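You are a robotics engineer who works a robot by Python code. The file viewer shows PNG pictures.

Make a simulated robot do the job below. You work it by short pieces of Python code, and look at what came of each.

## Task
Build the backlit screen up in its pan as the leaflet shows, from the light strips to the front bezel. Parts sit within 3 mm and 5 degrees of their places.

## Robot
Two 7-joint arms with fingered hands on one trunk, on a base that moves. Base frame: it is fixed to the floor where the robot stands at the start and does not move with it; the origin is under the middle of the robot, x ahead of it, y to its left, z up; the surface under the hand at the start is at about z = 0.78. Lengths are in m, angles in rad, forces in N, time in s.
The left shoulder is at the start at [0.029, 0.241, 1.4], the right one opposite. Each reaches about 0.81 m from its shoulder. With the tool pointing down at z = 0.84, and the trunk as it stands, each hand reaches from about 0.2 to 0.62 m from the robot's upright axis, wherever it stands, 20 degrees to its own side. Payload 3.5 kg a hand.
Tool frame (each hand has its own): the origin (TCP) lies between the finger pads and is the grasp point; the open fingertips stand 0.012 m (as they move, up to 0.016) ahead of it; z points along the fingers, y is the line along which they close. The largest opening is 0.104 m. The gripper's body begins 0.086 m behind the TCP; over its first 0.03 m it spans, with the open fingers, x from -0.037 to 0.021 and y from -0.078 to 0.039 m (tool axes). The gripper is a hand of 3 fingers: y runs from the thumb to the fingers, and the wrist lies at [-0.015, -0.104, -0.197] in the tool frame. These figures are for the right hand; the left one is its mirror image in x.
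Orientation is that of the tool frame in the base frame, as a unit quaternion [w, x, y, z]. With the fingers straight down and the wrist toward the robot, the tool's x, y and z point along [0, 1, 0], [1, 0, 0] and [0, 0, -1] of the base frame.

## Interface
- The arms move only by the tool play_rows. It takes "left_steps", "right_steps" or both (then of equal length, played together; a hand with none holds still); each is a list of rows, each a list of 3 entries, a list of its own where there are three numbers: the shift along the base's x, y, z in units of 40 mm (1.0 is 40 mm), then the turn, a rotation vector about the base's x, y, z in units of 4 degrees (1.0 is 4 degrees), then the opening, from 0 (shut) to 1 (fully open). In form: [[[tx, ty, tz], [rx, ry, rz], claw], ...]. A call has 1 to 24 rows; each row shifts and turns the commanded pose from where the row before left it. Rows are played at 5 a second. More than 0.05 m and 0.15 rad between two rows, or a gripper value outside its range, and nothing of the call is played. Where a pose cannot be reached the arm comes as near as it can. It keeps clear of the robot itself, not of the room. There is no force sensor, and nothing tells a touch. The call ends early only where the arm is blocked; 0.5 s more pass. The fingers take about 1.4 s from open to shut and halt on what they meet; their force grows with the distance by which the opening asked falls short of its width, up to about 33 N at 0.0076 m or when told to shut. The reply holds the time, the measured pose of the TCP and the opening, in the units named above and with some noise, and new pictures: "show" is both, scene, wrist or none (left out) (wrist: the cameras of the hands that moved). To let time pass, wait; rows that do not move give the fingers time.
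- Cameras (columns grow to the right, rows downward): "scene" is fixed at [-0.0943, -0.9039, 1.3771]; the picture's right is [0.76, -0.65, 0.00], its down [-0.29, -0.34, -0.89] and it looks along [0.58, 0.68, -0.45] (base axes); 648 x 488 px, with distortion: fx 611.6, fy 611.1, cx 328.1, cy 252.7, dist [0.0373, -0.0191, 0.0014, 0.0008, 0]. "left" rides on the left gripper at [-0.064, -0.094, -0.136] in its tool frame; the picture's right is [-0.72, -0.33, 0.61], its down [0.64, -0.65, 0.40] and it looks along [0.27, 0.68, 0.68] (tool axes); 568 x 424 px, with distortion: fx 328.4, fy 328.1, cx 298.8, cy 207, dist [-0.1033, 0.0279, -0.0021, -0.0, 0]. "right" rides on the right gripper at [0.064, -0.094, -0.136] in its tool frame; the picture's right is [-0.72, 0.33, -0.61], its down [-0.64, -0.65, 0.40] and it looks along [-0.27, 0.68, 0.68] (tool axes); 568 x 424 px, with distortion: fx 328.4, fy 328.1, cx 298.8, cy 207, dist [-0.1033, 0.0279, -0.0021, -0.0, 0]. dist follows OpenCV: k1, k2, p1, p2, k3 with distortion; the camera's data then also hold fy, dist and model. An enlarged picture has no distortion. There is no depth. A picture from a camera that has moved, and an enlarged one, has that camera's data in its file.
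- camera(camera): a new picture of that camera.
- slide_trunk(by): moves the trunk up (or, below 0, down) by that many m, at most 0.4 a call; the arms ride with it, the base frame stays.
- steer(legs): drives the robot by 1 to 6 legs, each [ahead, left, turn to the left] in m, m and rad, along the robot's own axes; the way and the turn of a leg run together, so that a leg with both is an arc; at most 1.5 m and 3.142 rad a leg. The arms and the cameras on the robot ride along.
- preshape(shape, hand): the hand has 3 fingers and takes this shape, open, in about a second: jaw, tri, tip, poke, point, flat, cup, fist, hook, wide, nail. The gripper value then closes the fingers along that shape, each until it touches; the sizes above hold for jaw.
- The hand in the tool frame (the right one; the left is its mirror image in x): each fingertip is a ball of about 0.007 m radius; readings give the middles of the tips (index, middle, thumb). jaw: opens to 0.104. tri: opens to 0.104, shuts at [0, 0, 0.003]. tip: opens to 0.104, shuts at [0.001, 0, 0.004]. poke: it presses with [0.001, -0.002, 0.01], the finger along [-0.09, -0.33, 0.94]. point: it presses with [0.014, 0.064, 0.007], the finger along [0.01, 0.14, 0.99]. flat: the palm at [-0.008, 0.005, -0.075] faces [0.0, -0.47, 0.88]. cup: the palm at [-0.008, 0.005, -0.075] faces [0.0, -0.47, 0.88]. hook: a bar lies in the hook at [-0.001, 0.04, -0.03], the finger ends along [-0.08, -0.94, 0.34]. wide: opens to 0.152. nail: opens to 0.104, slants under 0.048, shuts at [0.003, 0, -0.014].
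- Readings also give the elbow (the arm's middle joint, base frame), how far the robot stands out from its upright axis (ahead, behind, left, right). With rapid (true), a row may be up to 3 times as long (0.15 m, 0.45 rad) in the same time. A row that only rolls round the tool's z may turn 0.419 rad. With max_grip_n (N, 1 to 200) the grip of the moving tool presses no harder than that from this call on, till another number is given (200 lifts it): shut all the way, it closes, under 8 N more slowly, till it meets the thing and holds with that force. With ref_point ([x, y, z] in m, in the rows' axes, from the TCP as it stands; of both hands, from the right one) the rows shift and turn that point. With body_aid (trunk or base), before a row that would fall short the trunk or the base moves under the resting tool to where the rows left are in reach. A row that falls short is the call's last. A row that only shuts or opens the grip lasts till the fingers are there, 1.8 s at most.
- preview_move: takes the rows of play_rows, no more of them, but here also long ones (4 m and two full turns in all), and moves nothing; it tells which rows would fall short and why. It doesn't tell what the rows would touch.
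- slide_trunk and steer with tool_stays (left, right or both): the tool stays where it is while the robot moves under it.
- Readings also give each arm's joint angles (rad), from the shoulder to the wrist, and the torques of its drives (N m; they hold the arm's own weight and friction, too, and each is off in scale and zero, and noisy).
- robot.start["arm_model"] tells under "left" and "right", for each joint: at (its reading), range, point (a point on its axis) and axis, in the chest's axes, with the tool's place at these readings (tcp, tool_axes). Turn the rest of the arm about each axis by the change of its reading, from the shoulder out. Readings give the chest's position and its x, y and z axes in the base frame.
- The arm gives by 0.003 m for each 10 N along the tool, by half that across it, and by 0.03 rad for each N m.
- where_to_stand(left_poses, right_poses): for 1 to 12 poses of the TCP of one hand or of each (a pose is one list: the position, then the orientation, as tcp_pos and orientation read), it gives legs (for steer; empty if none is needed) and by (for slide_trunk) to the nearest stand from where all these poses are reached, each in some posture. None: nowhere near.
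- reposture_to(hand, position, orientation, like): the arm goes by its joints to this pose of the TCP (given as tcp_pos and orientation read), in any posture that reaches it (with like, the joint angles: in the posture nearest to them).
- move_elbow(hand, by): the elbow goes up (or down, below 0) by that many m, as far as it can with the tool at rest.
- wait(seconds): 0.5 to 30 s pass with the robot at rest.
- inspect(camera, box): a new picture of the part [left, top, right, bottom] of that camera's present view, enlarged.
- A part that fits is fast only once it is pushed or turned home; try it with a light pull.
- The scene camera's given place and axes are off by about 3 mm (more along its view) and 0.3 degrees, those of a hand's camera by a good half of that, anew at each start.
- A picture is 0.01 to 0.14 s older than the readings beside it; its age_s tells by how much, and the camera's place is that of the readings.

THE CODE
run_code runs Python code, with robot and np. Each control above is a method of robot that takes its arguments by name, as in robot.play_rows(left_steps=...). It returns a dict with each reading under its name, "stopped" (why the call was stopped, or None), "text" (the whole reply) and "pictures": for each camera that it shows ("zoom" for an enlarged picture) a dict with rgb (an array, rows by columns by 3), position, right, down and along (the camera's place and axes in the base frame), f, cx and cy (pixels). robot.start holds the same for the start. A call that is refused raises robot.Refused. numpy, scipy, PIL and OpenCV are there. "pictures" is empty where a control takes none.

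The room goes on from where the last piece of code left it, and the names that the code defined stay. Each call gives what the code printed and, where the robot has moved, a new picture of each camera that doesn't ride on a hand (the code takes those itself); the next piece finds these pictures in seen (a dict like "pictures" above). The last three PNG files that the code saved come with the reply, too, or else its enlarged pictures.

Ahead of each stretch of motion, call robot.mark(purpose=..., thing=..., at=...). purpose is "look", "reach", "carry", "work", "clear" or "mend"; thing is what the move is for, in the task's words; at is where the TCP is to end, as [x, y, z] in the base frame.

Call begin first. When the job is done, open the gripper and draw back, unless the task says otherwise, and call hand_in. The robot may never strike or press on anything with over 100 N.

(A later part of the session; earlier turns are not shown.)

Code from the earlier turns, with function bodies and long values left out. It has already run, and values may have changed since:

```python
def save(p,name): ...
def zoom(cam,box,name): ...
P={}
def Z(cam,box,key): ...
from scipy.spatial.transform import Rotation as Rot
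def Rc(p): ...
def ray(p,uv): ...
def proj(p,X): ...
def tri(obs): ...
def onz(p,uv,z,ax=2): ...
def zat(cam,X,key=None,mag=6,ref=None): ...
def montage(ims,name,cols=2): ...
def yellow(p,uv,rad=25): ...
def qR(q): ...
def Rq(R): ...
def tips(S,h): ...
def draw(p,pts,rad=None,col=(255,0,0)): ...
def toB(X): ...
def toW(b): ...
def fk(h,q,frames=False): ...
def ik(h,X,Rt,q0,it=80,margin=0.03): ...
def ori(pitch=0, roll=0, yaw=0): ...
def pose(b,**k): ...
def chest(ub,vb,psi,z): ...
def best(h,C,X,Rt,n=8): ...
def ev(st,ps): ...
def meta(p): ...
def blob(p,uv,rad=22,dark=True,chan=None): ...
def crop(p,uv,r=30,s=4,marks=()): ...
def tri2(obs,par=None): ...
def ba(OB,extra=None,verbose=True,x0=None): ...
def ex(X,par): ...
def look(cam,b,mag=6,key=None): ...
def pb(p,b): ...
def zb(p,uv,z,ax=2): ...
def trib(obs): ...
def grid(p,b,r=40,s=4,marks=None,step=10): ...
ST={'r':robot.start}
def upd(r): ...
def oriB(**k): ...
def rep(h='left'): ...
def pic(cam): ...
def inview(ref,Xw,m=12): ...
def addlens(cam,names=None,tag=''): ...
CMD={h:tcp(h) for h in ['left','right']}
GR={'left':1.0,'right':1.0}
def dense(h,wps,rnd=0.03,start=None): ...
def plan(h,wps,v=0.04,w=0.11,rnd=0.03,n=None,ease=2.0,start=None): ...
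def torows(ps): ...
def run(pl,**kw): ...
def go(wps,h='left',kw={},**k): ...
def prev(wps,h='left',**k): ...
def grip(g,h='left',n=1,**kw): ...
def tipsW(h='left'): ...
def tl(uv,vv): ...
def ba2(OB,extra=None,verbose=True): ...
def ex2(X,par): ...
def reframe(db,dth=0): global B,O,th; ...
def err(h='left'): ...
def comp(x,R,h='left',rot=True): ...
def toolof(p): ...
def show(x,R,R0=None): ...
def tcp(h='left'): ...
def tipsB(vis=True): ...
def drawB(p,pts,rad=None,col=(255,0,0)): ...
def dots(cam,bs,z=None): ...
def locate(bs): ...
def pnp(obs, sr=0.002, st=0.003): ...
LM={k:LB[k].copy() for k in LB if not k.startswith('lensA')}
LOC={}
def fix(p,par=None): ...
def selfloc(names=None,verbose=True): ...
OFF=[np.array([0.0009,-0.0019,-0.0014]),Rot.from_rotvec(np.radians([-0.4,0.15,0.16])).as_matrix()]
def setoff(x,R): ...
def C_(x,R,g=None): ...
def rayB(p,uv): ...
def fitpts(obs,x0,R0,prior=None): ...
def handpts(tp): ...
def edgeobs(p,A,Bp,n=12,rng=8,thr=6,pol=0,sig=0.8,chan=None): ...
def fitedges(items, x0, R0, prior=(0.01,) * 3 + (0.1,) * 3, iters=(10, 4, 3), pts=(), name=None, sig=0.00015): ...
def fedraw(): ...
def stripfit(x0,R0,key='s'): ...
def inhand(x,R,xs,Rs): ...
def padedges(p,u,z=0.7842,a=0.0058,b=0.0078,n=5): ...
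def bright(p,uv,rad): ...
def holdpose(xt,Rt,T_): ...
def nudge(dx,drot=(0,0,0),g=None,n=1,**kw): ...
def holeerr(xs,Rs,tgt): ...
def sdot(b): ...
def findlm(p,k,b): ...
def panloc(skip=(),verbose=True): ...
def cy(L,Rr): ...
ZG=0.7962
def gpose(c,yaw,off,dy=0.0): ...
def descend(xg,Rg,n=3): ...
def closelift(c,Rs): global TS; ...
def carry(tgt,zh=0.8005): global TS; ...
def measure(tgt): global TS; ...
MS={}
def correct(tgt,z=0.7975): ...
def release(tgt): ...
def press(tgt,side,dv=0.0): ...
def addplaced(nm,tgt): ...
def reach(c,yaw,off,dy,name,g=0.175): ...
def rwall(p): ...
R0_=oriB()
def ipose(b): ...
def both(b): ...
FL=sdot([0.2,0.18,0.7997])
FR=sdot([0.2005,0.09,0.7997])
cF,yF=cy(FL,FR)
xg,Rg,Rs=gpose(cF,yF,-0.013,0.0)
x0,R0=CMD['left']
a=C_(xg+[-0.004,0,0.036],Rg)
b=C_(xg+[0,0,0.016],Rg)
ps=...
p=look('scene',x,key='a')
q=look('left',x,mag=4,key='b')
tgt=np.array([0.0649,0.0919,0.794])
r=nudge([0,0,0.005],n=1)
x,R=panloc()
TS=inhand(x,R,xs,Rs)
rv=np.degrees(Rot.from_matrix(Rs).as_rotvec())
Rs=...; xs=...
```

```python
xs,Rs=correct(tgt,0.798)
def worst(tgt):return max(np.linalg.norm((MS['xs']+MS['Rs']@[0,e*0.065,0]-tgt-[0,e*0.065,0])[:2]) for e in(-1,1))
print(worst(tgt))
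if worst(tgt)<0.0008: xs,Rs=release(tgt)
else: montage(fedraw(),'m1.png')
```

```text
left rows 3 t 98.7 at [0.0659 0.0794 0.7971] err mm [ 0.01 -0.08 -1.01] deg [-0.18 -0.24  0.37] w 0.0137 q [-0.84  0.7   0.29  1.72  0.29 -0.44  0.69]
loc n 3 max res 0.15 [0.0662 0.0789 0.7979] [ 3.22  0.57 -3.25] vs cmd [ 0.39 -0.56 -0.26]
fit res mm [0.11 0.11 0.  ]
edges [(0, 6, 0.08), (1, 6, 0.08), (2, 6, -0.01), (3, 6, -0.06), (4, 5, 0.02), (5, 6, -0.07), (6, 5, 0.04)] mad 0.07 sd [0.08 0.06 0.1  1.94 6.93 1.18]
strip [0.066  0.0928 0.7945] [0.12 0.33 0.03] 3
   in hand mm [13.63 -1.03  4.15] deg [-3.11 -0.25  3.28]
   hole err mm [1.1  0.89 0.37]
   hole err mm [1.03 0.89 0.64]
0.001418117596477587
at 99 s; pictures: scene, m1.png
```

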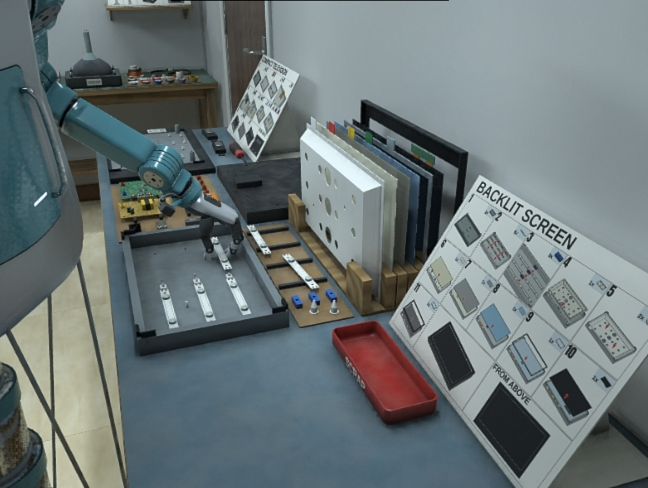

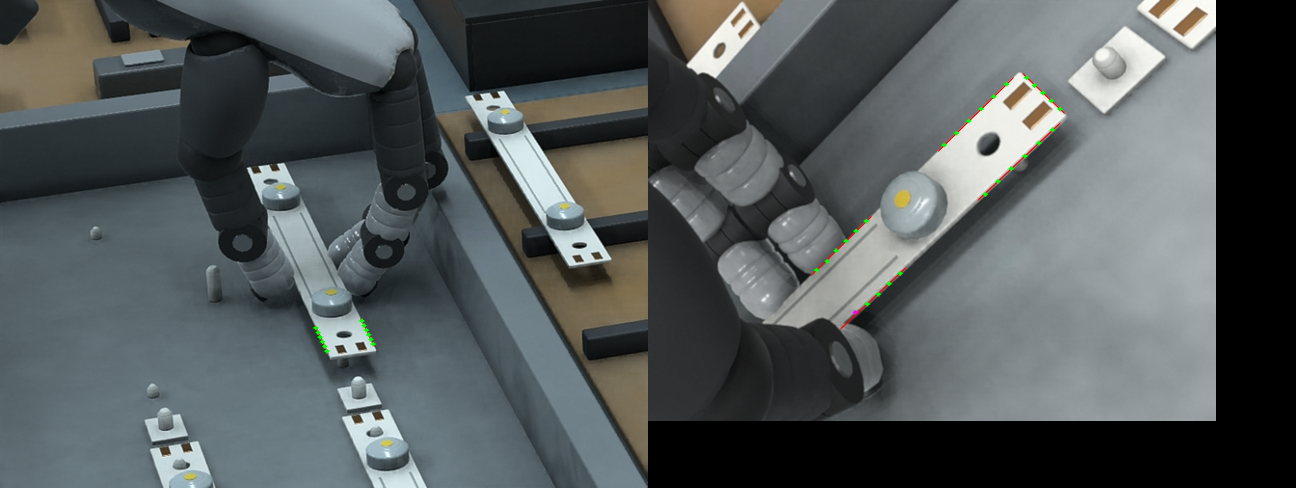

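```python
r=nudge([-0.0012,-0.001,0],n=2);xs,Rs=measure(tgt);print(worst(tgt))
if worst(tgt)<0.0008: xs,Rs=release(tgt)
else: montage(fedraw(),'m1.png')
```

```text
left rows 2 t 99.3 at [0.0662 0.0786 0.7978] err mm [ 1.54  0.1  -0.35] deg [-0.15 -0.19  0.37] w 0.0137 q [-0.84  0.7   0.29  1.72  0.29 -0.44  0.69]
loc n 3 max res 0.15 [0.0649 0.078  0.7978] [ 3.26  0.62 -3.23] vs cmd [ 0.25 -0.53 -0.29]
fit res mm [0. 0. 0.]
edges [(0, 6, 0.01), (1, 6, -0.01), (2, 6, 0.05), (3, 6, -0.05), (4, 6, 0.16), (5, 6, 0.01), (6, 5, -0.02)] mad 0.04 sd [0.07 0.06 0.08 1.51 6.63 1.05]
strip [0.0651 0.0919 0.7941] [0.35 0.32 0.09] 3
   in hand mm [13.71 -0.53  4.59] deg [-2.91 -0.29  3.31]
   hole err mm [ 0.31  0.01 -0.35]
   hole err mm [0.12 0.01 0.45]
0.0003150472463026473
left rows 1 t 100.3 at [0.0662 0.0786 0.7978] err mm [ 1.51  0.08 -0.38] deg [-0.17 -0.19  0.39] w 0.0177 q [-0.84  0.7   0.29  1.72  0.29 -0.44  0.69]
loc n 3 max res 0.15 [0.0649 0.078  0.7979] [ 3.24  0.62 -3.22] vs cmd [ 0.2  -0.51 -0.21]
fit res mm [0.12 0.12 0.  ]
edges [(0, 6, 0.02), (1, 6, 0.11), (2, 6, -0.05), (3, 6, -0.01), (4, 6, -0.06), (5, 6, -0.07), (6, 5, 0.08)] mad 0.06 sd [0.12 0.07 0.1  1.99 6.62 1.78]
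strip [0.0646 0.0917 0.7844] [-0.48  0.58 -0.27] 3
   hole err mm [-0.59 -0.22  0.69]
   hole err mm [ 0.02 -0.22 -0.39]
at 100 s; pictures: scene, m1.png
```

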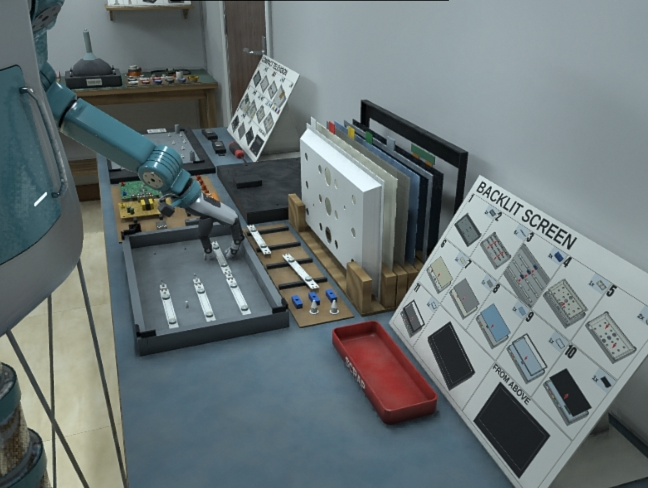

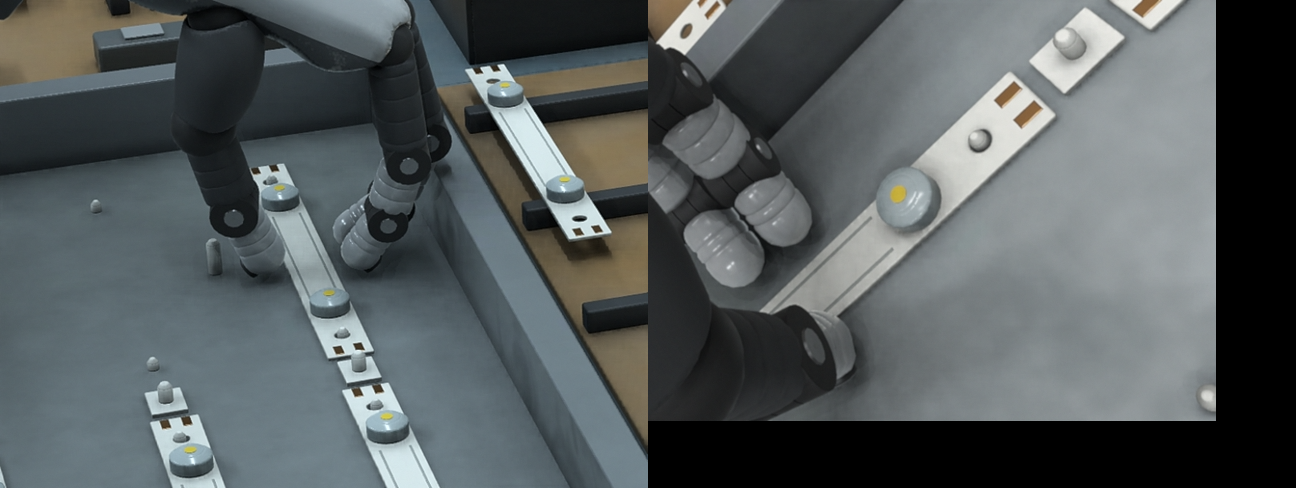

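```python
addplaced('farL',tgt)
x,R=press(tgt,-1,-0.018)
DL=sdot(LM['lensD_L']);DR=sdot(LM['lensD_R']);cD,yD=cy(DL,DR);print(cD,yD)
xg,Rg,Rs=gpose(cD,yD,0,0.0028);g=0.175
robot.mark(purpose='reach',thing='fifth light strip',at=[float(a) for a in toW(xg)])
w1=C_([x[0],x[1],0.84],R,g);OFF[0]=np.array([0.0006,-0.001,-0.0009]);OFF[1]=Rot.from_rotvec(np.radians([-0.1,0.0,0.1])).as_matrix()
go([w1,C_([xg[0]+0.001,xg[1],0.84],Rg,g),C_(xg+[0.001,0,0.016],Rg,g)],v=0.04,rnd=0.012)
x,R=descend(xg+[0,0,0.005],Rg,n=2);print(ST['r']['left_fingertips'],sdot(DL),sdot(DR))
p=look('scene',x,key='a');q=look('left',x,mag=4,key='b');montage([grid(p,x,r=150,s=2,marks=[]),q],'m2.png')
```

```text
farL_L [0.0643 0.1363 0.7909]
farL_R [0.0645 0.0464 0.7909]
left rows 4 t 101.6 at [0.0508 0.0735 0.7982] err mm [ 3.59 -0.87  1.17] deg [-0.   -0.26  0.13] w 0.0177 q [-0.89  0.77  0.27  1.75  0.4  -0.49  0.77]
loc n 4 max res 0.23 [0.0494 0.0733 0.7985] [ 0.07  5.85 -0.08] vs cmd [ 2.22 -1.13  1.44]
[0.161  0.1347] -0.08381215259115943
left rows 7 t 103.5 at [0.165  0.1348 0.8111] err mm [ 1.28  0.12 -2.02] deg [-0.06  0.04  0.49] w 0.0163 q [-0.66  1.04  0.09  1.35  0.69 -0.22  0.68]
loc n 2 max res 0.02 [0.1648 0.1347 0.8113] [ 0.06 -1.45  0.27] vs cmd [ 1.04 -0.01 -1.76]
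left rows 2 t 104.2 at [0.1621 0.1335 0.801 ] err mm [-0.27 -0.18 -2.01] deg [-0.09  0.05  0.36] w 0.0163 q [-0.62  1.03  0.04  1.32  0.69 -0.2   0.67]
loc n 2 max res 0.11 [0.1611 0.1335 0.8007] [-0.17 -1.55  0.05] vs cmd [-1.22 -0.17 -2.3 ]
   miss mm [-2.26 -0.16 -0.54]
[[-0.0063, 0.0156, 0.0052], [0.0114, 0.0158, 0.0052], [-0.0003, -0.0175, 0.0038]] [0.1621 0.1796 0.7997] [0.162  0.0896 0.7997]
at 104 s; pictures: scene, m2.png
```

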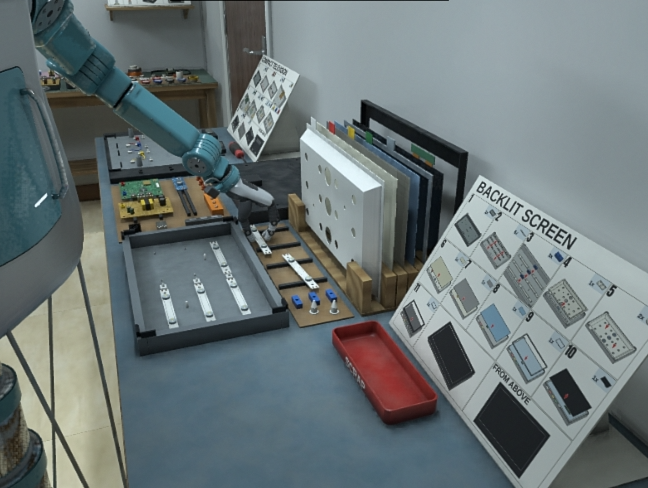

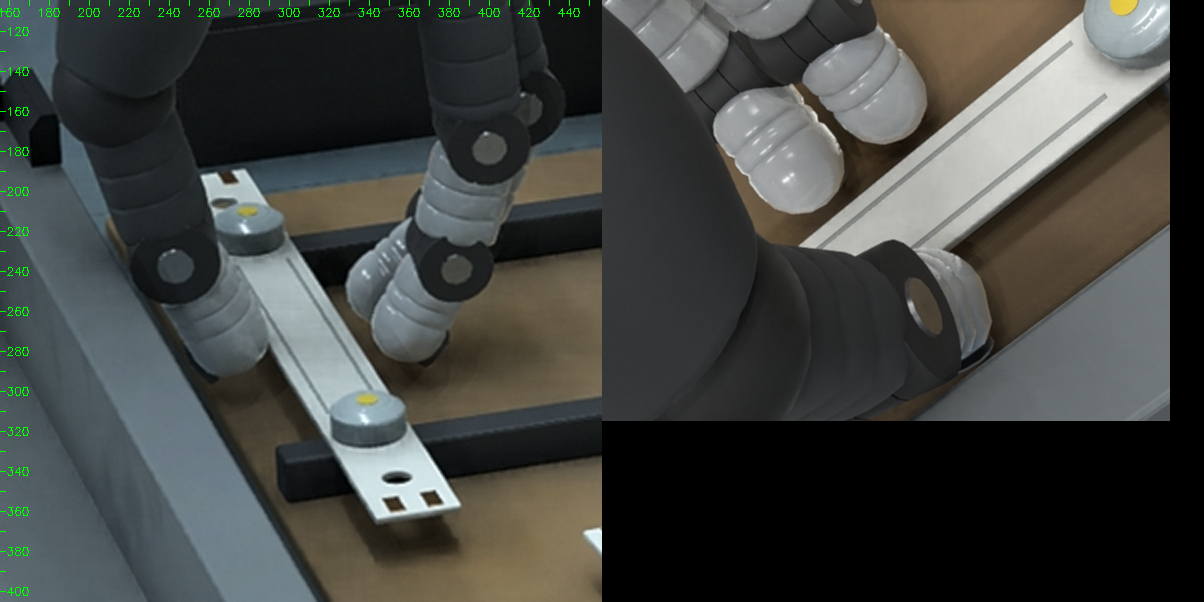

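```python
def refresh(*ks):
    for k in ks:
        d=sdot(LM[k])
        if d is not None:LM[k]=d
        print(k,d)
refresh('lensD_L','lensD_R');x,R=panloc();setoff(x,R)
r=go([C_([x[0]+0.003,x[1],x[2]-0.0005],Rg),C_([x[0]+0.0025,x[1],ZG],Rg)],n=3,rnd=0.001,ease=1)
refresh('lensD_L','lensD_R');x,R=panloc();print(r['left_fingertips'],r['left_joint torques'])
p=look('scene',x,key='a');q=look('left',x,mag=4,key='b');montage([grid(p,x,r=150,s=2,marks=[]),q],'m2.png')
```

```text
lensD_L [0.1621 0.1796 0.7997]
lensD_R [0.1619 0.0895 0.7997]
loc n 2 max res 0.02 [0.1624 0.1333 0.8001] [-0.07 -1.51 -0.14] vs cmd [ 0.13 -0.45 -2.84]
left rows 3 t 105.1 at [0.1659 0.1333 0.7986] err mm [ 1.07 -0.42 -0.46] deg [-0.07  0.03  0.27] w 0.0163 q [-0.59  1.04  0.01  1.3   0.7  -0.19  0.66]
lensD_L [0.1668 0.1793 0.7997]
lensD_R [0.1653 0.0893 0.7997]
loc n 2 max res 0.03 [0.165  0.1331 0.7973] [ 0.02 -1.52 -0.17] vs cmd [ 0.21 -0.6  -1.78]
[[-0.0063, 0.0156, 0.0052], [0.0114, 0.0158, 0.0052], [-0.0003, -0.0175, 0.0038]] [0.31, 9.89, 4.76, 0.67, -0.14, 0.57, 0.04]
at 105 s; pictures: scene, m2.png
```

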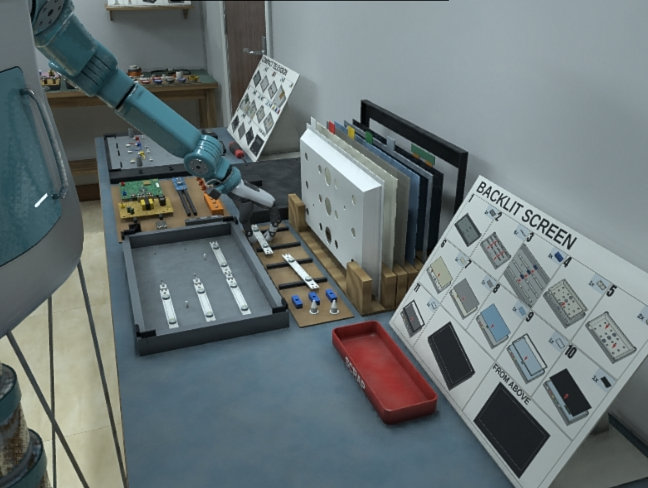

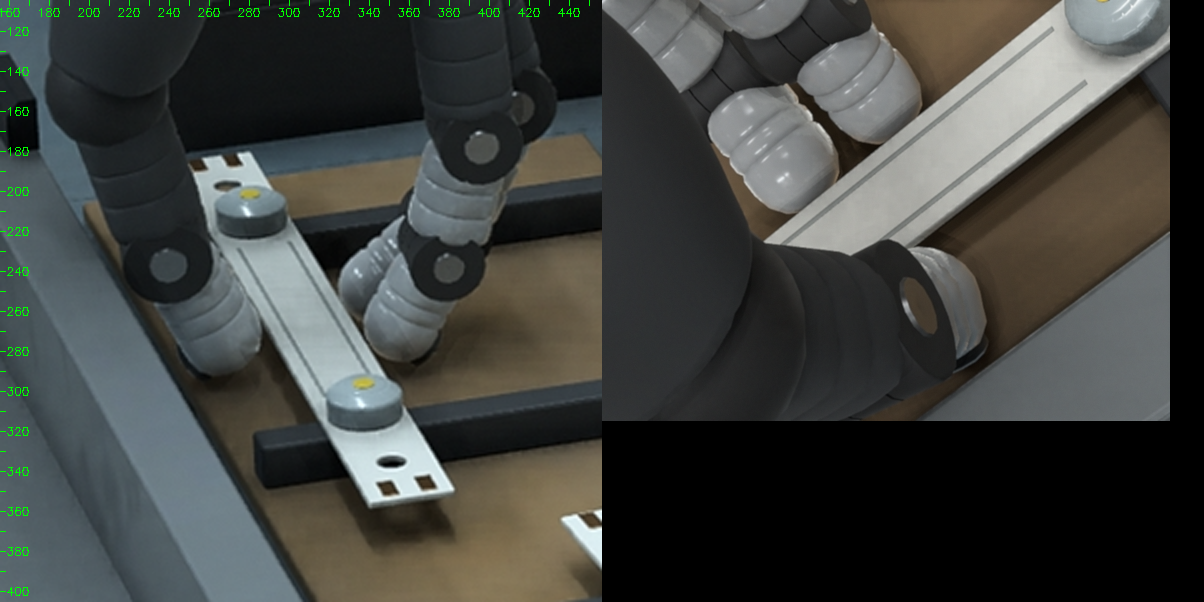

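```python
r=nudge([0.0003,0,-0.001],n=1);refresh('lensD_L','lensD_R');x,R=panloc()
cD,yD=cy(LM['lensD_L'],LM['lensD_R']);Rs=Rot.from_euler('z',yD,degrees=True).as_matrix()
x0,R0=CMD['left'];r=run({'left':[(x0,R0,GR['left']),(x0,R0,0.0)]},max_grip_n=1);print(r['left_fingertips'])
refresh('lensD_L','lensD_R');x,R=panloc();xs,Rs=stripfit(np.r_[cD,0.7929],Rs);TS=inhand(x,R,xs,Rs)
LM.pop('lensD_L');LM.pop('lensD_R')
tgt=np.array([-0.0651,0.0919,0.794])
robot.mark(purpose='carry',thing='fifth light strip',at=[float(a) for a in toW(tgt)])
setoff(x,R);r=nudge([0.0005,0,0.005],n=1)
xs,Rs=stripfit(xs+[0,0,0.004],Rs);rv=np.degrees(Rot.from_matrix(Rs).as_rotvec())
if abs(rv[0])<5 and abs(rv[1])<8:
    LOC['x']=CMD['left'][0]+OFF[0];TS=(TS[0],R.T@Rs)
    OFFP=np.array([0.0,-0.001,-0.0008]);xs,Rs=carry(tgt,0.803)
montage(fedraw(),'m1.png')
```

```text
left rows 1 t 105.5 at [0.1664 0.1333 0.7952] err mm [ 1.3  -0.45 -2.85] deg [-0.16  0.08  0.34] w 0.0163 q [-0.58  1.04  0.    1.29  0.7  -0.19  0.66]
lensD_L [0.1668 0.1795 0.7997]
lensD_R [0.1654 0.0895 0.7997]
loc n 2 max res 0.03 [0.1658 0.1329 0.7967] [-0.02 -1.45 -0.19] vs cmd [ 0.72 -0.8  -1.35]
left rows 1 t 106.4 at [0.1663 0.1334 0.7953] err mm [ 1.2  -0.32 -2.78] deg [-0.14  0.12  0.33] w 0.0108 q [-0.58  1.04  0.    1.29  0.7  -0.19  0.66]
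[[-0.0063, 0.0105, 0.0049], [0.0112, 0.012, 0.0036], [-0.0003, -0.0175, 0.0038]]
lensD_L [0.1653 0.1803 0.7997]
lensD_R [0.1647 0.0903 0.7997]
loc n 2 max res 0.02 [0.1651 0.1333 0.7973] [-0.   -1.42 -0.19] vs cmd [ 0.03 -0.43 -0.74]
fit res mm [0. 0. 0.]
edges [(0, 6, -0.0), (1, 6, -0.07), (2, 5, 0.05), (3, 6, -0.0), (4, 6, 0.1), (5, 6, 0.03), (6, 5, -0.07)] mad 0.05 sd [0.07 0.07 0.09 1.75 6.26 1.26]
strip [0.1652 0.1351 0.793 ] [-0.04 -2.7  -0.39] 3
   in hand mm [ 1.79 -0.1   4.32] deg [-0.04 -1.28 -0.21]
left rows 1 t 106.8 at [0.1665 0.133  0.8016] err mm [ 0.85 -0.69 -1.43] deg [-0.09  0.    0.27] w 0.0108 q [-0.6   1.04  0.02  1.31  0.7  -0.2   0.67]
fit res mm [0.73 0.74 0.  ]
edges [(0, 6, 0.17), (1, 6, 0.0), (2, 6, -0.23), (3, 6, 0.09), (4, 6, -0.05), (5, 6, -0.07), (6, 5, 0.06)] mad 0.09 sd [0.17 0.1  0.16 3.32 8.38 2.14]
strip [0.1646 0.1352 0.7998] [-4.74 -0.2  -3.38] 3
left rows 12 t 109.7 at [-0.0629  0.089   0.8024] err mm [ 2.13 -1.79 -1.36] deg [-0.24  0.24 -0.04] w 0.0108 q [-1.08  0.28  0.43  1.9   0.08 -0.33  0.63]
loc n 6 max res 0.34 [-0.0633  0.0892  0.8022] [ 4.63 -1.19  2.72] vs cmd [ 1.7  -1.52 -1.6 ]
fit res mm [0.23 0.22 0.02]
edges [(0, 6, 0.0), (1, 6, 0.06), (2, 6, -0.08), (3, 6, 0.05), (4, 6, -0.09), (5, 6, -0.09), (6, 5, 0.09)] mad 0.07 sd [0.13 0.08 0.12 2.26 7.02 2.1 ]
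strip [-0.0649  0.0913  0.7996] [ 3.26 -0.77  2.11] 3
   in hand mm [ 1.88 -1.6   2.72] deg [-1.36  0.43 -0.61]
   hole err mm [ 2.59 -0.48  1.93]
   hole err mm [-2.24 -0.78  9.28]
at 110 s; pictures: scene, m1.png
```

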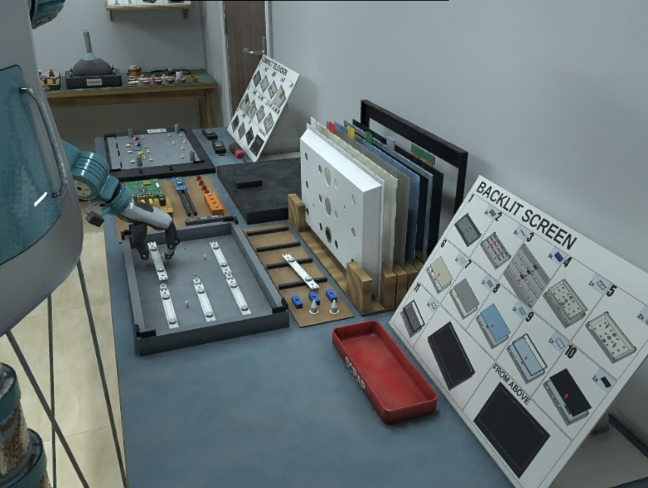

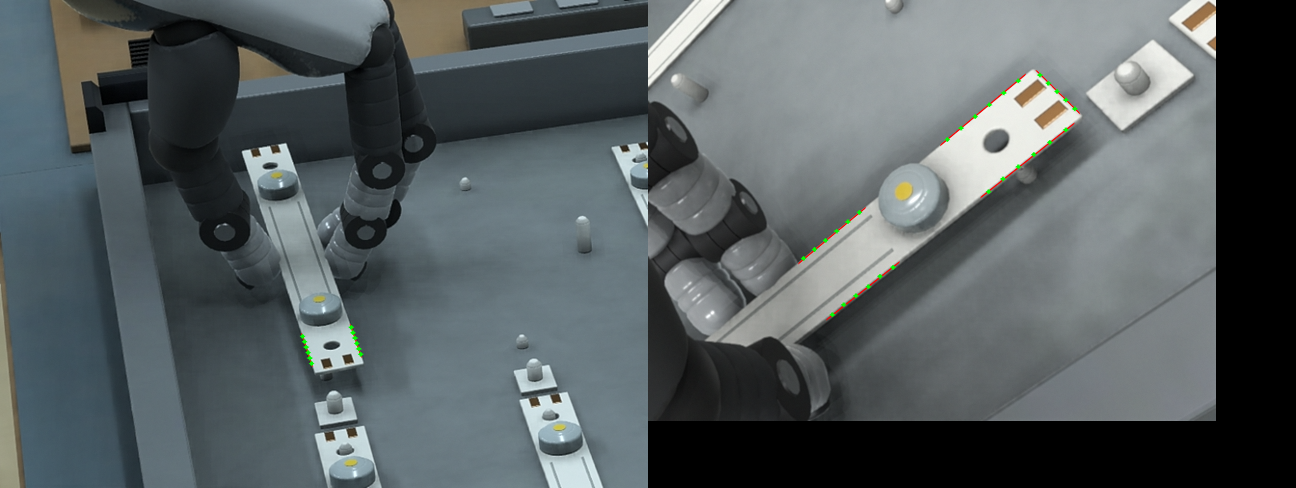

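```python
xs,Rs=correct(tgt,0.7982);print(worst(tgt),LOC['res'].round(2))
montage(fedraw(),'m1.png');montage(LOC['ims'],'m2.png',6)
```

```text
left rows 3 t 110.6 at [-0.064   0.0913  0.7986] err mm [ 1.25 -0.18 -1.21] deg [0.06 0.07 0.48] w 0.0108 q [-1.11  0.34  0.4   1.86  0.14 -0.24  0.65]
loc n 6 max res 0.35 [-0.0636  0.0906  0.799 ] [ 1.67 -1.38  1.09] vs cmd [ 1.62 -0.84 -0.83]
fit res mm [0.07 0.07 0.  ]
edges [(0, 6, 0.0), (1, 6, 0.02), (2, 6, -0.06), (3, 6, 0.03), (4, 6, -0.03), (5, 6, -0.03), (6, 5, 0.04)] mad 0.03 sd [0.06 0.06 0.07 1.39 6.31 0.98]
strip [-0.0647  0.0925  0.7958] [ 0.82 -1.09  0.76] 3
   in hand mm [ 1.81 -1.13  3.19] deg [-0.85  0.29 -0.33]
   hole err mm [1.26 0.65 0.89]
   hole err mm [-0.47  0.62  2.73]
0.0014181772872211337 [0.17 0.34 0.08 0.35 0.23 0.19]
at 111 s; pictures: scene, m1.png, m2.png
```

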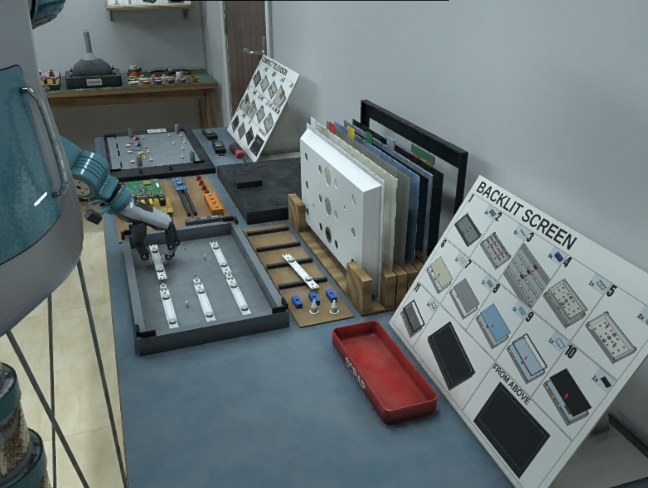

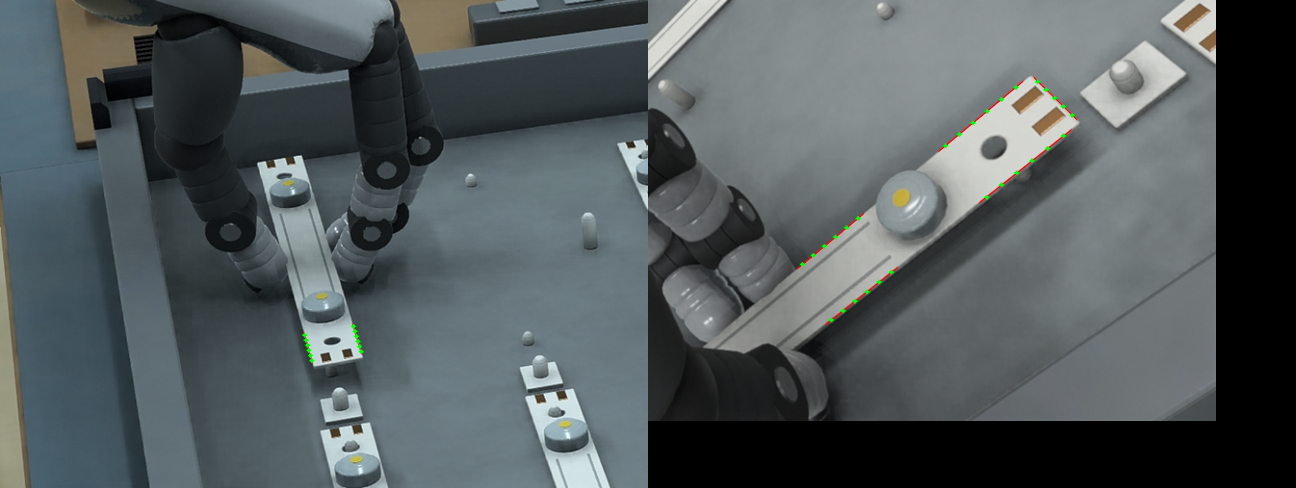

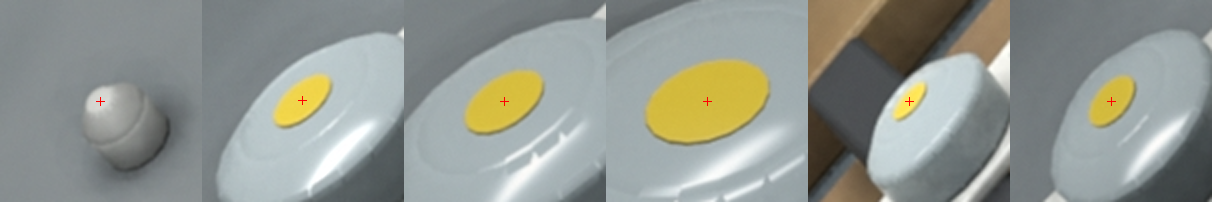

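```python
refresh(*list(LM));xs,Rs=measure(tgt)
xs,Rs=correct(tgt,0.798);print(worst(tgt),LOC['res'].round(2))
if worst(tgt)<0.0008: xs,Rs=release(tgt)
else: montage(fedraw(),'m1.png')
```

```text
farR_L [ 0.0645 -0.0471  0.7909]
farR_R [ 0.0649 -0.137   0.7909]
midR_L [ 0.0004 -0.0472  0.7909]
midR_R [ 0.0002 -0.1372  0.7909]
nearR_L [-0.0654 -0.0473  0.7909]
nearR_R [-0.0651 -0.1374  0.7909]
lensC_L [0.1983 0.0034 0.7997]
lensC_R [ 0.2057 -0.0863  0.7997]
farL_L [0.0644 0.1366 0.7909]
farL_R [0.0645 0.0466 0.7909]
loc n 6 max res 0.17 [-0.0638  0.0906  0.7992] [ 1.7  -1.35  1.17] vs cmd [ 1.47 -0.9  -0.63]
fit res mm [0.06 0.06 0.  ]
edges [(0, 6, 0.01), (1, 6, 0.04), (2, 6, -0.08), (3, 6, 0.02), (4, 6, -0.02), (5, 6, -0.05), (6, 5, 0.04)] mad 0.04 sd [0.06 0.06 0.07 1.38 6.35 0.99]
strip [-0.0647  0.0925  0.7958] [ 0.77 -1.17  0.77] 3
   in hand mm [ 1.81 -1.02  3.38] deg [-0.94  0.19 -0.39]
   hole err mm [1.24 0.58 0.96]
   hole err mm [-0.52  0.56  2.68]
left rows 3 t 111.3 at [-0.0654  0.0912  0.7974] err mm [ 0.19  0.3  -1.25] deg [0.09 0.34 0.35] w 0.0108 q [-1.11  0.37  0.39  1.84  0.16 -0.22  0.65]
loc n 6 max res 0.15 [-0.0648  0.0903  0.7976] [ 0.99 -1.1   0.32] vs cmd [ 0.81 -0.67 -1.07]
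fit res mm [0.03 0.03 0.  ]
edges [(0, 6, 0.03), (1, 6, 0.07), (2, 6, -0.1), (3, 6, 0.02), (4, 6, -0.04), (5, 6, -0.06), (6, 5, 0.08)] mad 0.05 sd [0.07 0.06 0.08 1.54 6.52 1.07]
strip [-0.066   0.0921  0.7943] [-0.03 -0.92 -0.1 ] 3
   in hand mm [ 1.8  -1.19  3.22] deg [-1.02  0.19 -0.41]
   hole err mm [-0.96  0.22  0.38]
   hole err mm [-0.74  0.22  0.31]
0.0009847348993584232 [0.09 0.13 0.02 0.15 0.15 0.12]
at 111 s; pictures: scene, m1.png
```

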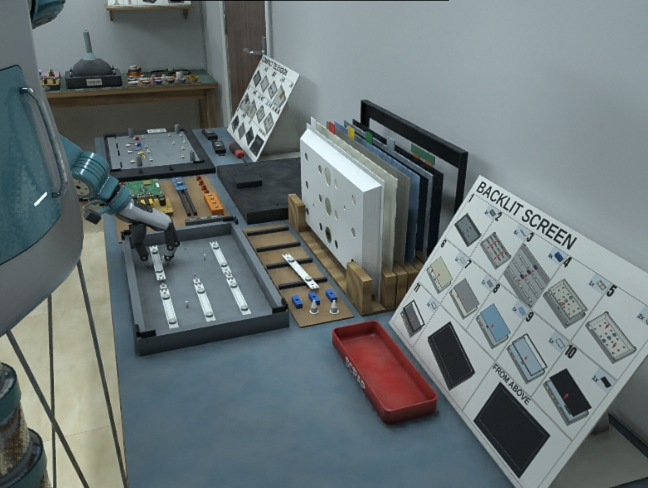

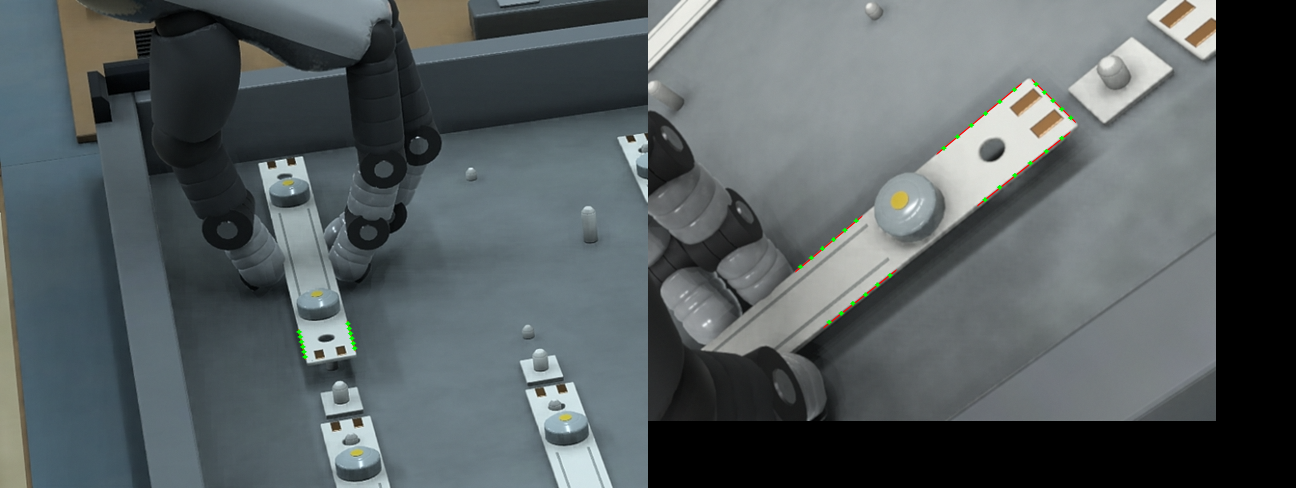

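```python
r=grip(0.2);t0=np.r_[tgt[:2],0.7842]
x,R=panloc();xs,Rs=stripfit(t0,np.eye(3));holeerr(xs,Rs,t0);montage([P['sa'],P['sl']],'m1.png')
```

```text
left rows 1 t 112.6 at [-0.0653  0.0913  0.7975] err mm [ 0.37  0.37 -1.15] deg [0.08 0.33 0.37] w 0.0198 q [-1.11  0.37  0.39  1.84  0.16 -0.22  0.65]
loc n 6 max res 0.15 [-0.0647  0.0903  0.7977] [ 0.95 -1.12  0.34] vs cmd [ 0.91 -0.68 -0.93]
fit res mm [0.07 0.07 0.  ]
edges [(0, 6, -0.03), (1, 6, 0.11), (2, 6, -0.04), (3, 6, 0.03), (4, 6, -0.11), (5, 6, -0.07), (6, 5, 0.08)] mad 0.06 sd [0.09 0.07 0.1  1.86 6.8  1.48]
strip [-0.0651  0.0922  0.7844] [-0.22  0.63 -0.09] 3
   hole err mm [-0.13  0.29  0.42]
   hole err mm [ 0.06  0.29 -0.08]
at 113 s; pictures: scene, m1.png
```

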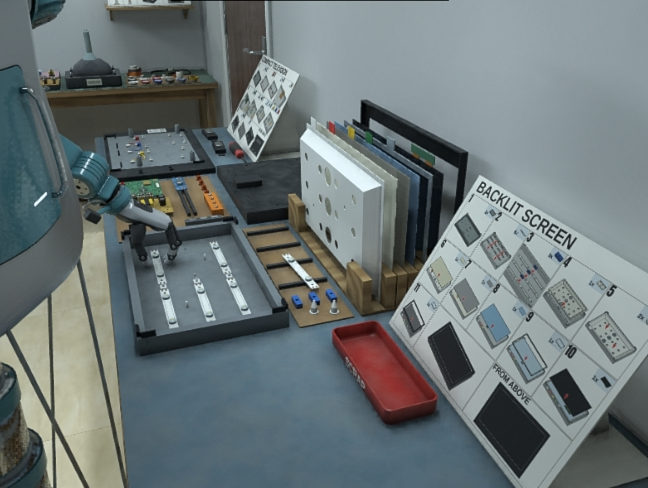

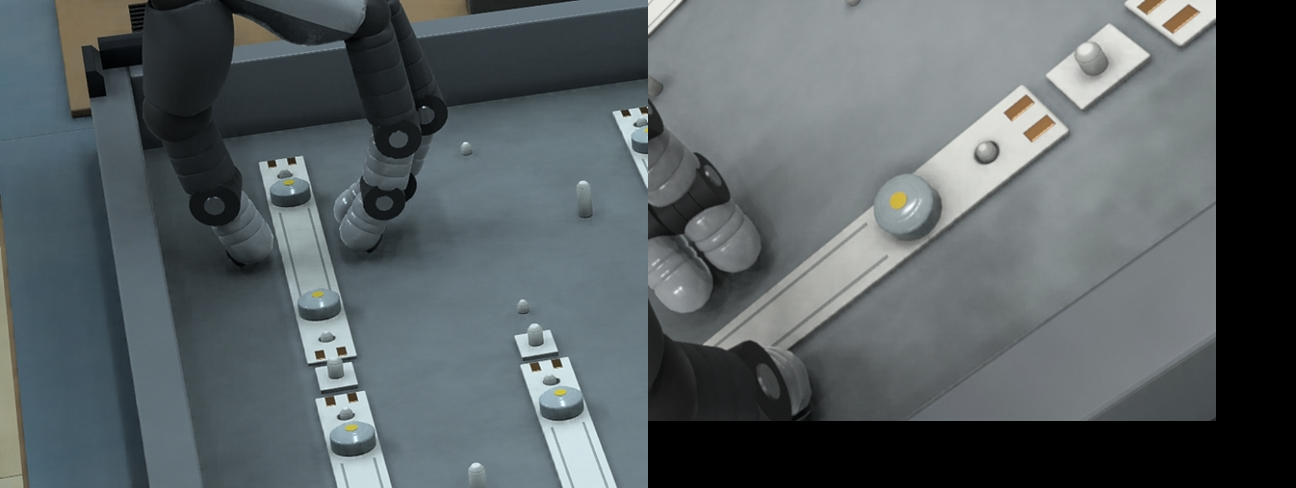

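```python
x,R=press(tgt,1,0.0)
addplaced('nearL',tgt)
cC,yC=cy(LM['lensC_L'],LM['lensC_R']);print(cC,yC)
OFFB=np.array([0.0003,-0.0012,-0.001])
Rs=reach(cC,yC,0,0.0,'sixth light strip',g=0.18);refresh('lensC_L','lensC_R')
```

```text
left rows 4 t 113.8 at [-0.048   0.0905  0.8005] err mm [ 0.5  -2.07  1.79] deg [-0.1  -0.16  0.31] w 0.0198 q [-1.08  0.35  0.41  1.79  0.14 -0.1   0.64]
loc n 5 max res 0.1 [-0.0475  0.0914  0.7999] [-0.18 -6.44 -0.11] vs cmd [ 1.02 -1.21  1.21]
nearL_L None
nearL_R [-0.0651  0.047   0.7909]
[ 0.202  -0.0415] 4.694876214508253
left rows 11 t 116.4 at [ 0.2012 -0.0442  0.811 ] err mm [-0.13 -2.85 -2.18] deg [-0.18  0.02  0.01] w 0.0183 q [-0.2   0.48  0.19  1.6   0.18 -0.84  0.57]
loc n 3 max res 0.03 [ 0.2012 -0.0446  0.8114] [-0.14 -1.57  4.69] vs cmd [-0.12 -3.25 -1.83]
left rows 3 t 117.3 at [ 0.2031 -0.0404  0.7971] err mm [ 1.37 -1.18 -0.91] deg [-0.34 -0.23  0.14] w 0.0183 q [-0.18  0.48  0.18  1.54  0.17 -0.79  0.56]
loc n 3 max res 0.21 [ 0.202  -0.0406  0.7972] [-0.26 -1.77  4.96] vs cmd [ 0.23 -1.34 -0.79]
   miss mm [0.35 1.91 1.04]
[[-0.0065, 0.0169, 0.0038], [0.0116, 0.0169, 0.0042], [-0.0001, -0.0164, 0.0027]]
lensC_L [0.1994 0.0035 0.7997]
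lensC_R [ 0.2064 -0.0863  0.7997]
at 117 s; pictures: scene, m1.png
```

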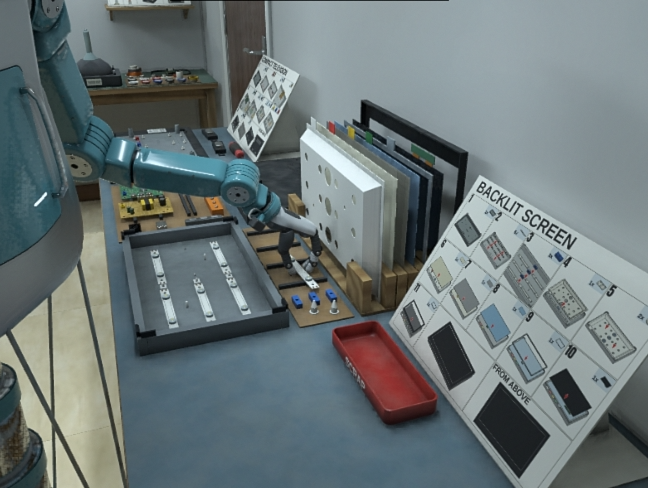

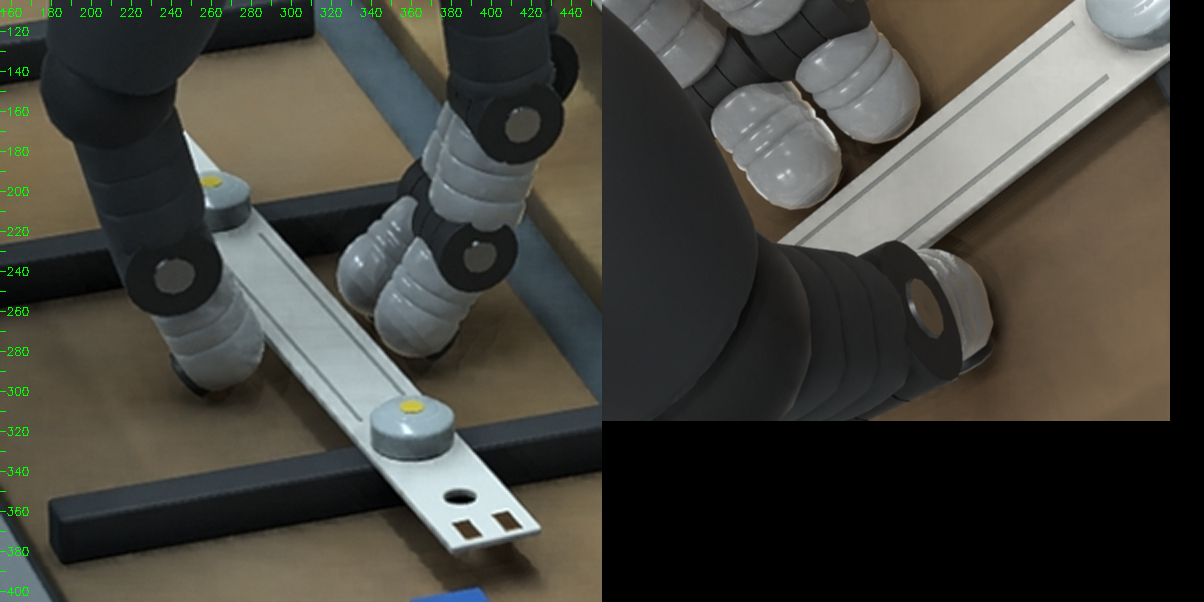

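```python
r=nudge([0.0003,-0.0015,-0.001],n=1)
cC,yC=cy(LM.pop('lensC_L'),LM.pop('lensC_R'));Rs=Rot.from_euler('z',yC,degrees=True).as_matrix()
x,R=closelift(cC,Rs)
tgt=np.array([-0.0001,0.0919,0.794])
robot.mark(purpose='carry',thing='sixth light strip',at=[float(a) for a in toW(tgt)])
r=nudge([0,0,0.005],n=1)
x,R=panloc();xs,Rs=stripfit(x+R@TS[0],R@TS[1]);TS=inhand(x,R,xs,Rs)
rv=np.degrees(Rot.from_matrix(Rs).as_rotvec())
if abs(rv[0])<5 and abs(rv[1])<8:
    OFFP=np.array([0.0006,-0.0009,-0.0009]);xs,Rs=carry(tgt,0.803)
montage(fedraw(),'m1.png')
```

```text
left rows 1 t 117.8 at [ 0.2036 -0.0419  0.7982] err mm [ 1.48 -1.11  1.12] deg [-0.35 -0.25 -0.09] w 0.0183 q [-0.18  0.48  0.18  1.53  0.17 -0.79  0.56]
left rows 1 t 118.7 at [ 0.2037 -0.0423  0.7981] err mm [ 1.58 -1.52  1.09] deg [-0.36 -0.18 -0.12] w 0.0118 q [-0.18  0.48  0.18  1.53  0.17 -0.79  0.56]
[[-0.0065, 0.0127, 0.004], [0.0114, 0.0127, 0.004], [0.0015, -0.016, 0.0031]]
loc n 2 max res 0.03 [ 0.2035 -0.0423  0.7969] [-0.11 -1.68  4.56] vs cmd [ 1.46 -1.57 -0.08]
fit res mm [0.11 0.11 0.  ]
edges [(0, 6, 0.18), (1, 6, 0.09), (2, 5, -0.14), (3, 6, -0.22), (4, 6, 0.12), (5, 6, 0.04), (6, 5, -0.01)] mad 0.1 sd [0.08 0.06 0.09 1.93 6.86 1.52]
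strip [ 0.2045 -0.0419  0.793 ] [-0.01 -1.67  4.63] 3
   in hand mm [0.35 0.84 4.  ] deg [0.1  0.   0.07]
left rows 1 t 119.3 at [ 0.2044 -0.0418  0.7998] err mm [ 2.36 -1.04 -2.19] deg [-0.34 -0.17  0.05] w 0.0122 q [-0.18  0.48  0.18  1.55  0.17 -0.8   0.56]
loc n 2 max res 0.01 [ 0.2032 -0.0426  0.8005] [-0.09 -1.69  4.7 ] vs cmd [ 1.16 -1.87 -1.57]
fit res mm [0.04 0.04 0.01]
edges [(0, 6, 0.18), (1, 6, 0.06), (2, 6, -0.04), (3, 6, -0.15), (4, 6, 0.16), (5, 6, 0.04), (6, 5, -0.01)] mad 0.09 sd [0.1  0.06 0.1  2.16 6.5  1.83]
strip [ 0.2047 -0.0424  0.7959] [ 2.35 -0.63  5.54] 3
   in hand mm [0.09 1.33 4.57] deg [2.49 0.96 0.8 ]
left rows 13 t 122.4 at [-0.0018  0.0925  0.8031] err mm [ 0.35 -0.39 -0.78] deg [-0.09  0.31  0.49] w 0.0122 q [-1.02  0.52  0.42  1.78  0.55 -0.28  0.41]
loc n 4 max res 0.09 [-0.0017  0.0927  0.8032] [-2.27 -0.54 -0.45] vs cmd [ 0.45 -0.27 -0.7 ]
fit res mm [0.07 0.07 0.  ]
edges [(0, 6, 0.05), (1, 6, 0.11), (2, 6, -0.07), (3, 6, -0.04), (4, 6, 0.1), (5, 6, -0.06), (6, 5, 0.08)] mad 0.07 sd [0.07 0.07 0.09 1.94 7.44 1.08]
strip [-0.0012  0.0926  0.7994] [0.37 1.21 0.81] 3
   in hand mm [0.1  0.44 3.77] deg [2.64 1.73 1.28]
   hole err mm [-0.17  0.71  5.  ]
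   hole err mm [-2.    0.69  5.86]
at 122 s; pictures: scene, m1.png
```

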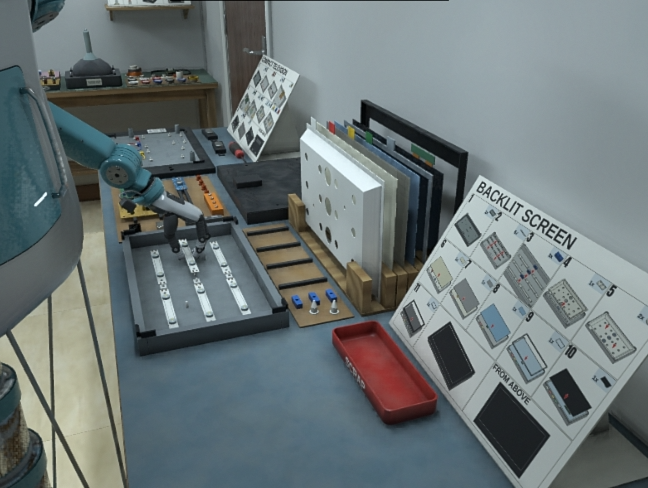

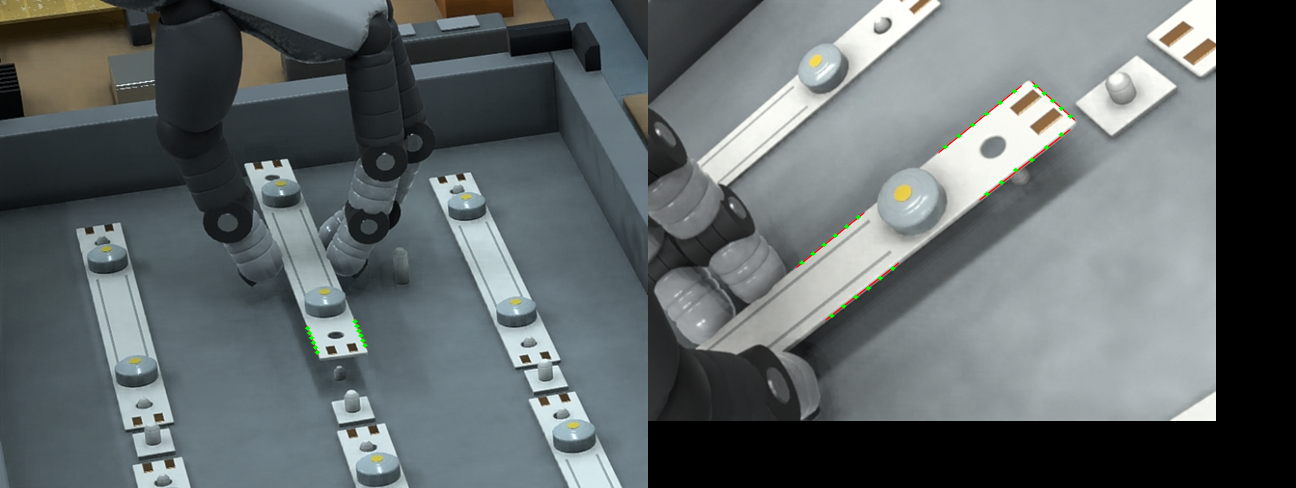

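```python
xs,Rs=correct(tgt,0.798);print(worst(tgt),LOC['res'].round(2))
if worst(tgt)<0.00095: xs,Rs=release(tgt)
else: montage(fedraw(),'m1.png')
```

```text
left rows 3 t 123.3 at [-0.0006  0.0905  0.7974] err mm [ 0.46 -1.72 -1.35] deg [ 0.16 -0.03  0.49] w 0.0122 q [-1.    0.53  0.4   1.75  0.55 -0.26  0.4 ]
loc n 4 max res 0.09 [0.0004 0.091  0.7978] [-2.38 -0.88 -1.25] vs cmd [ 1.4  -1.3  -0.85]
fit res mm [0.05 0.05 0.  ]
edges [(0, 6, 0.02), (1, 6, 0.06), (2, 6, -0.02), (3, 6, -0.04), (4, 6, 0.11), (5, 6, -0.03), (6, 5, 0.04)] mad 0.04 sd [0.06 0.06 0.07 1.47 6.54 1.  ]
strip [0.001  0.0909 0.7941] [0.44 0.67 0.09] 3
   in hand mm [0.08 0.52 3.79] deg [2.82 1.55 1.35]
   hole err mm [ 1.16 -1.03 -0.44]
   hole err mm [ 0.96 -1.03  0.57]
0.001548912518075855 [0.07 0.09 0.05 0.04]
at 123 s; pictures: scene, m1.png
```

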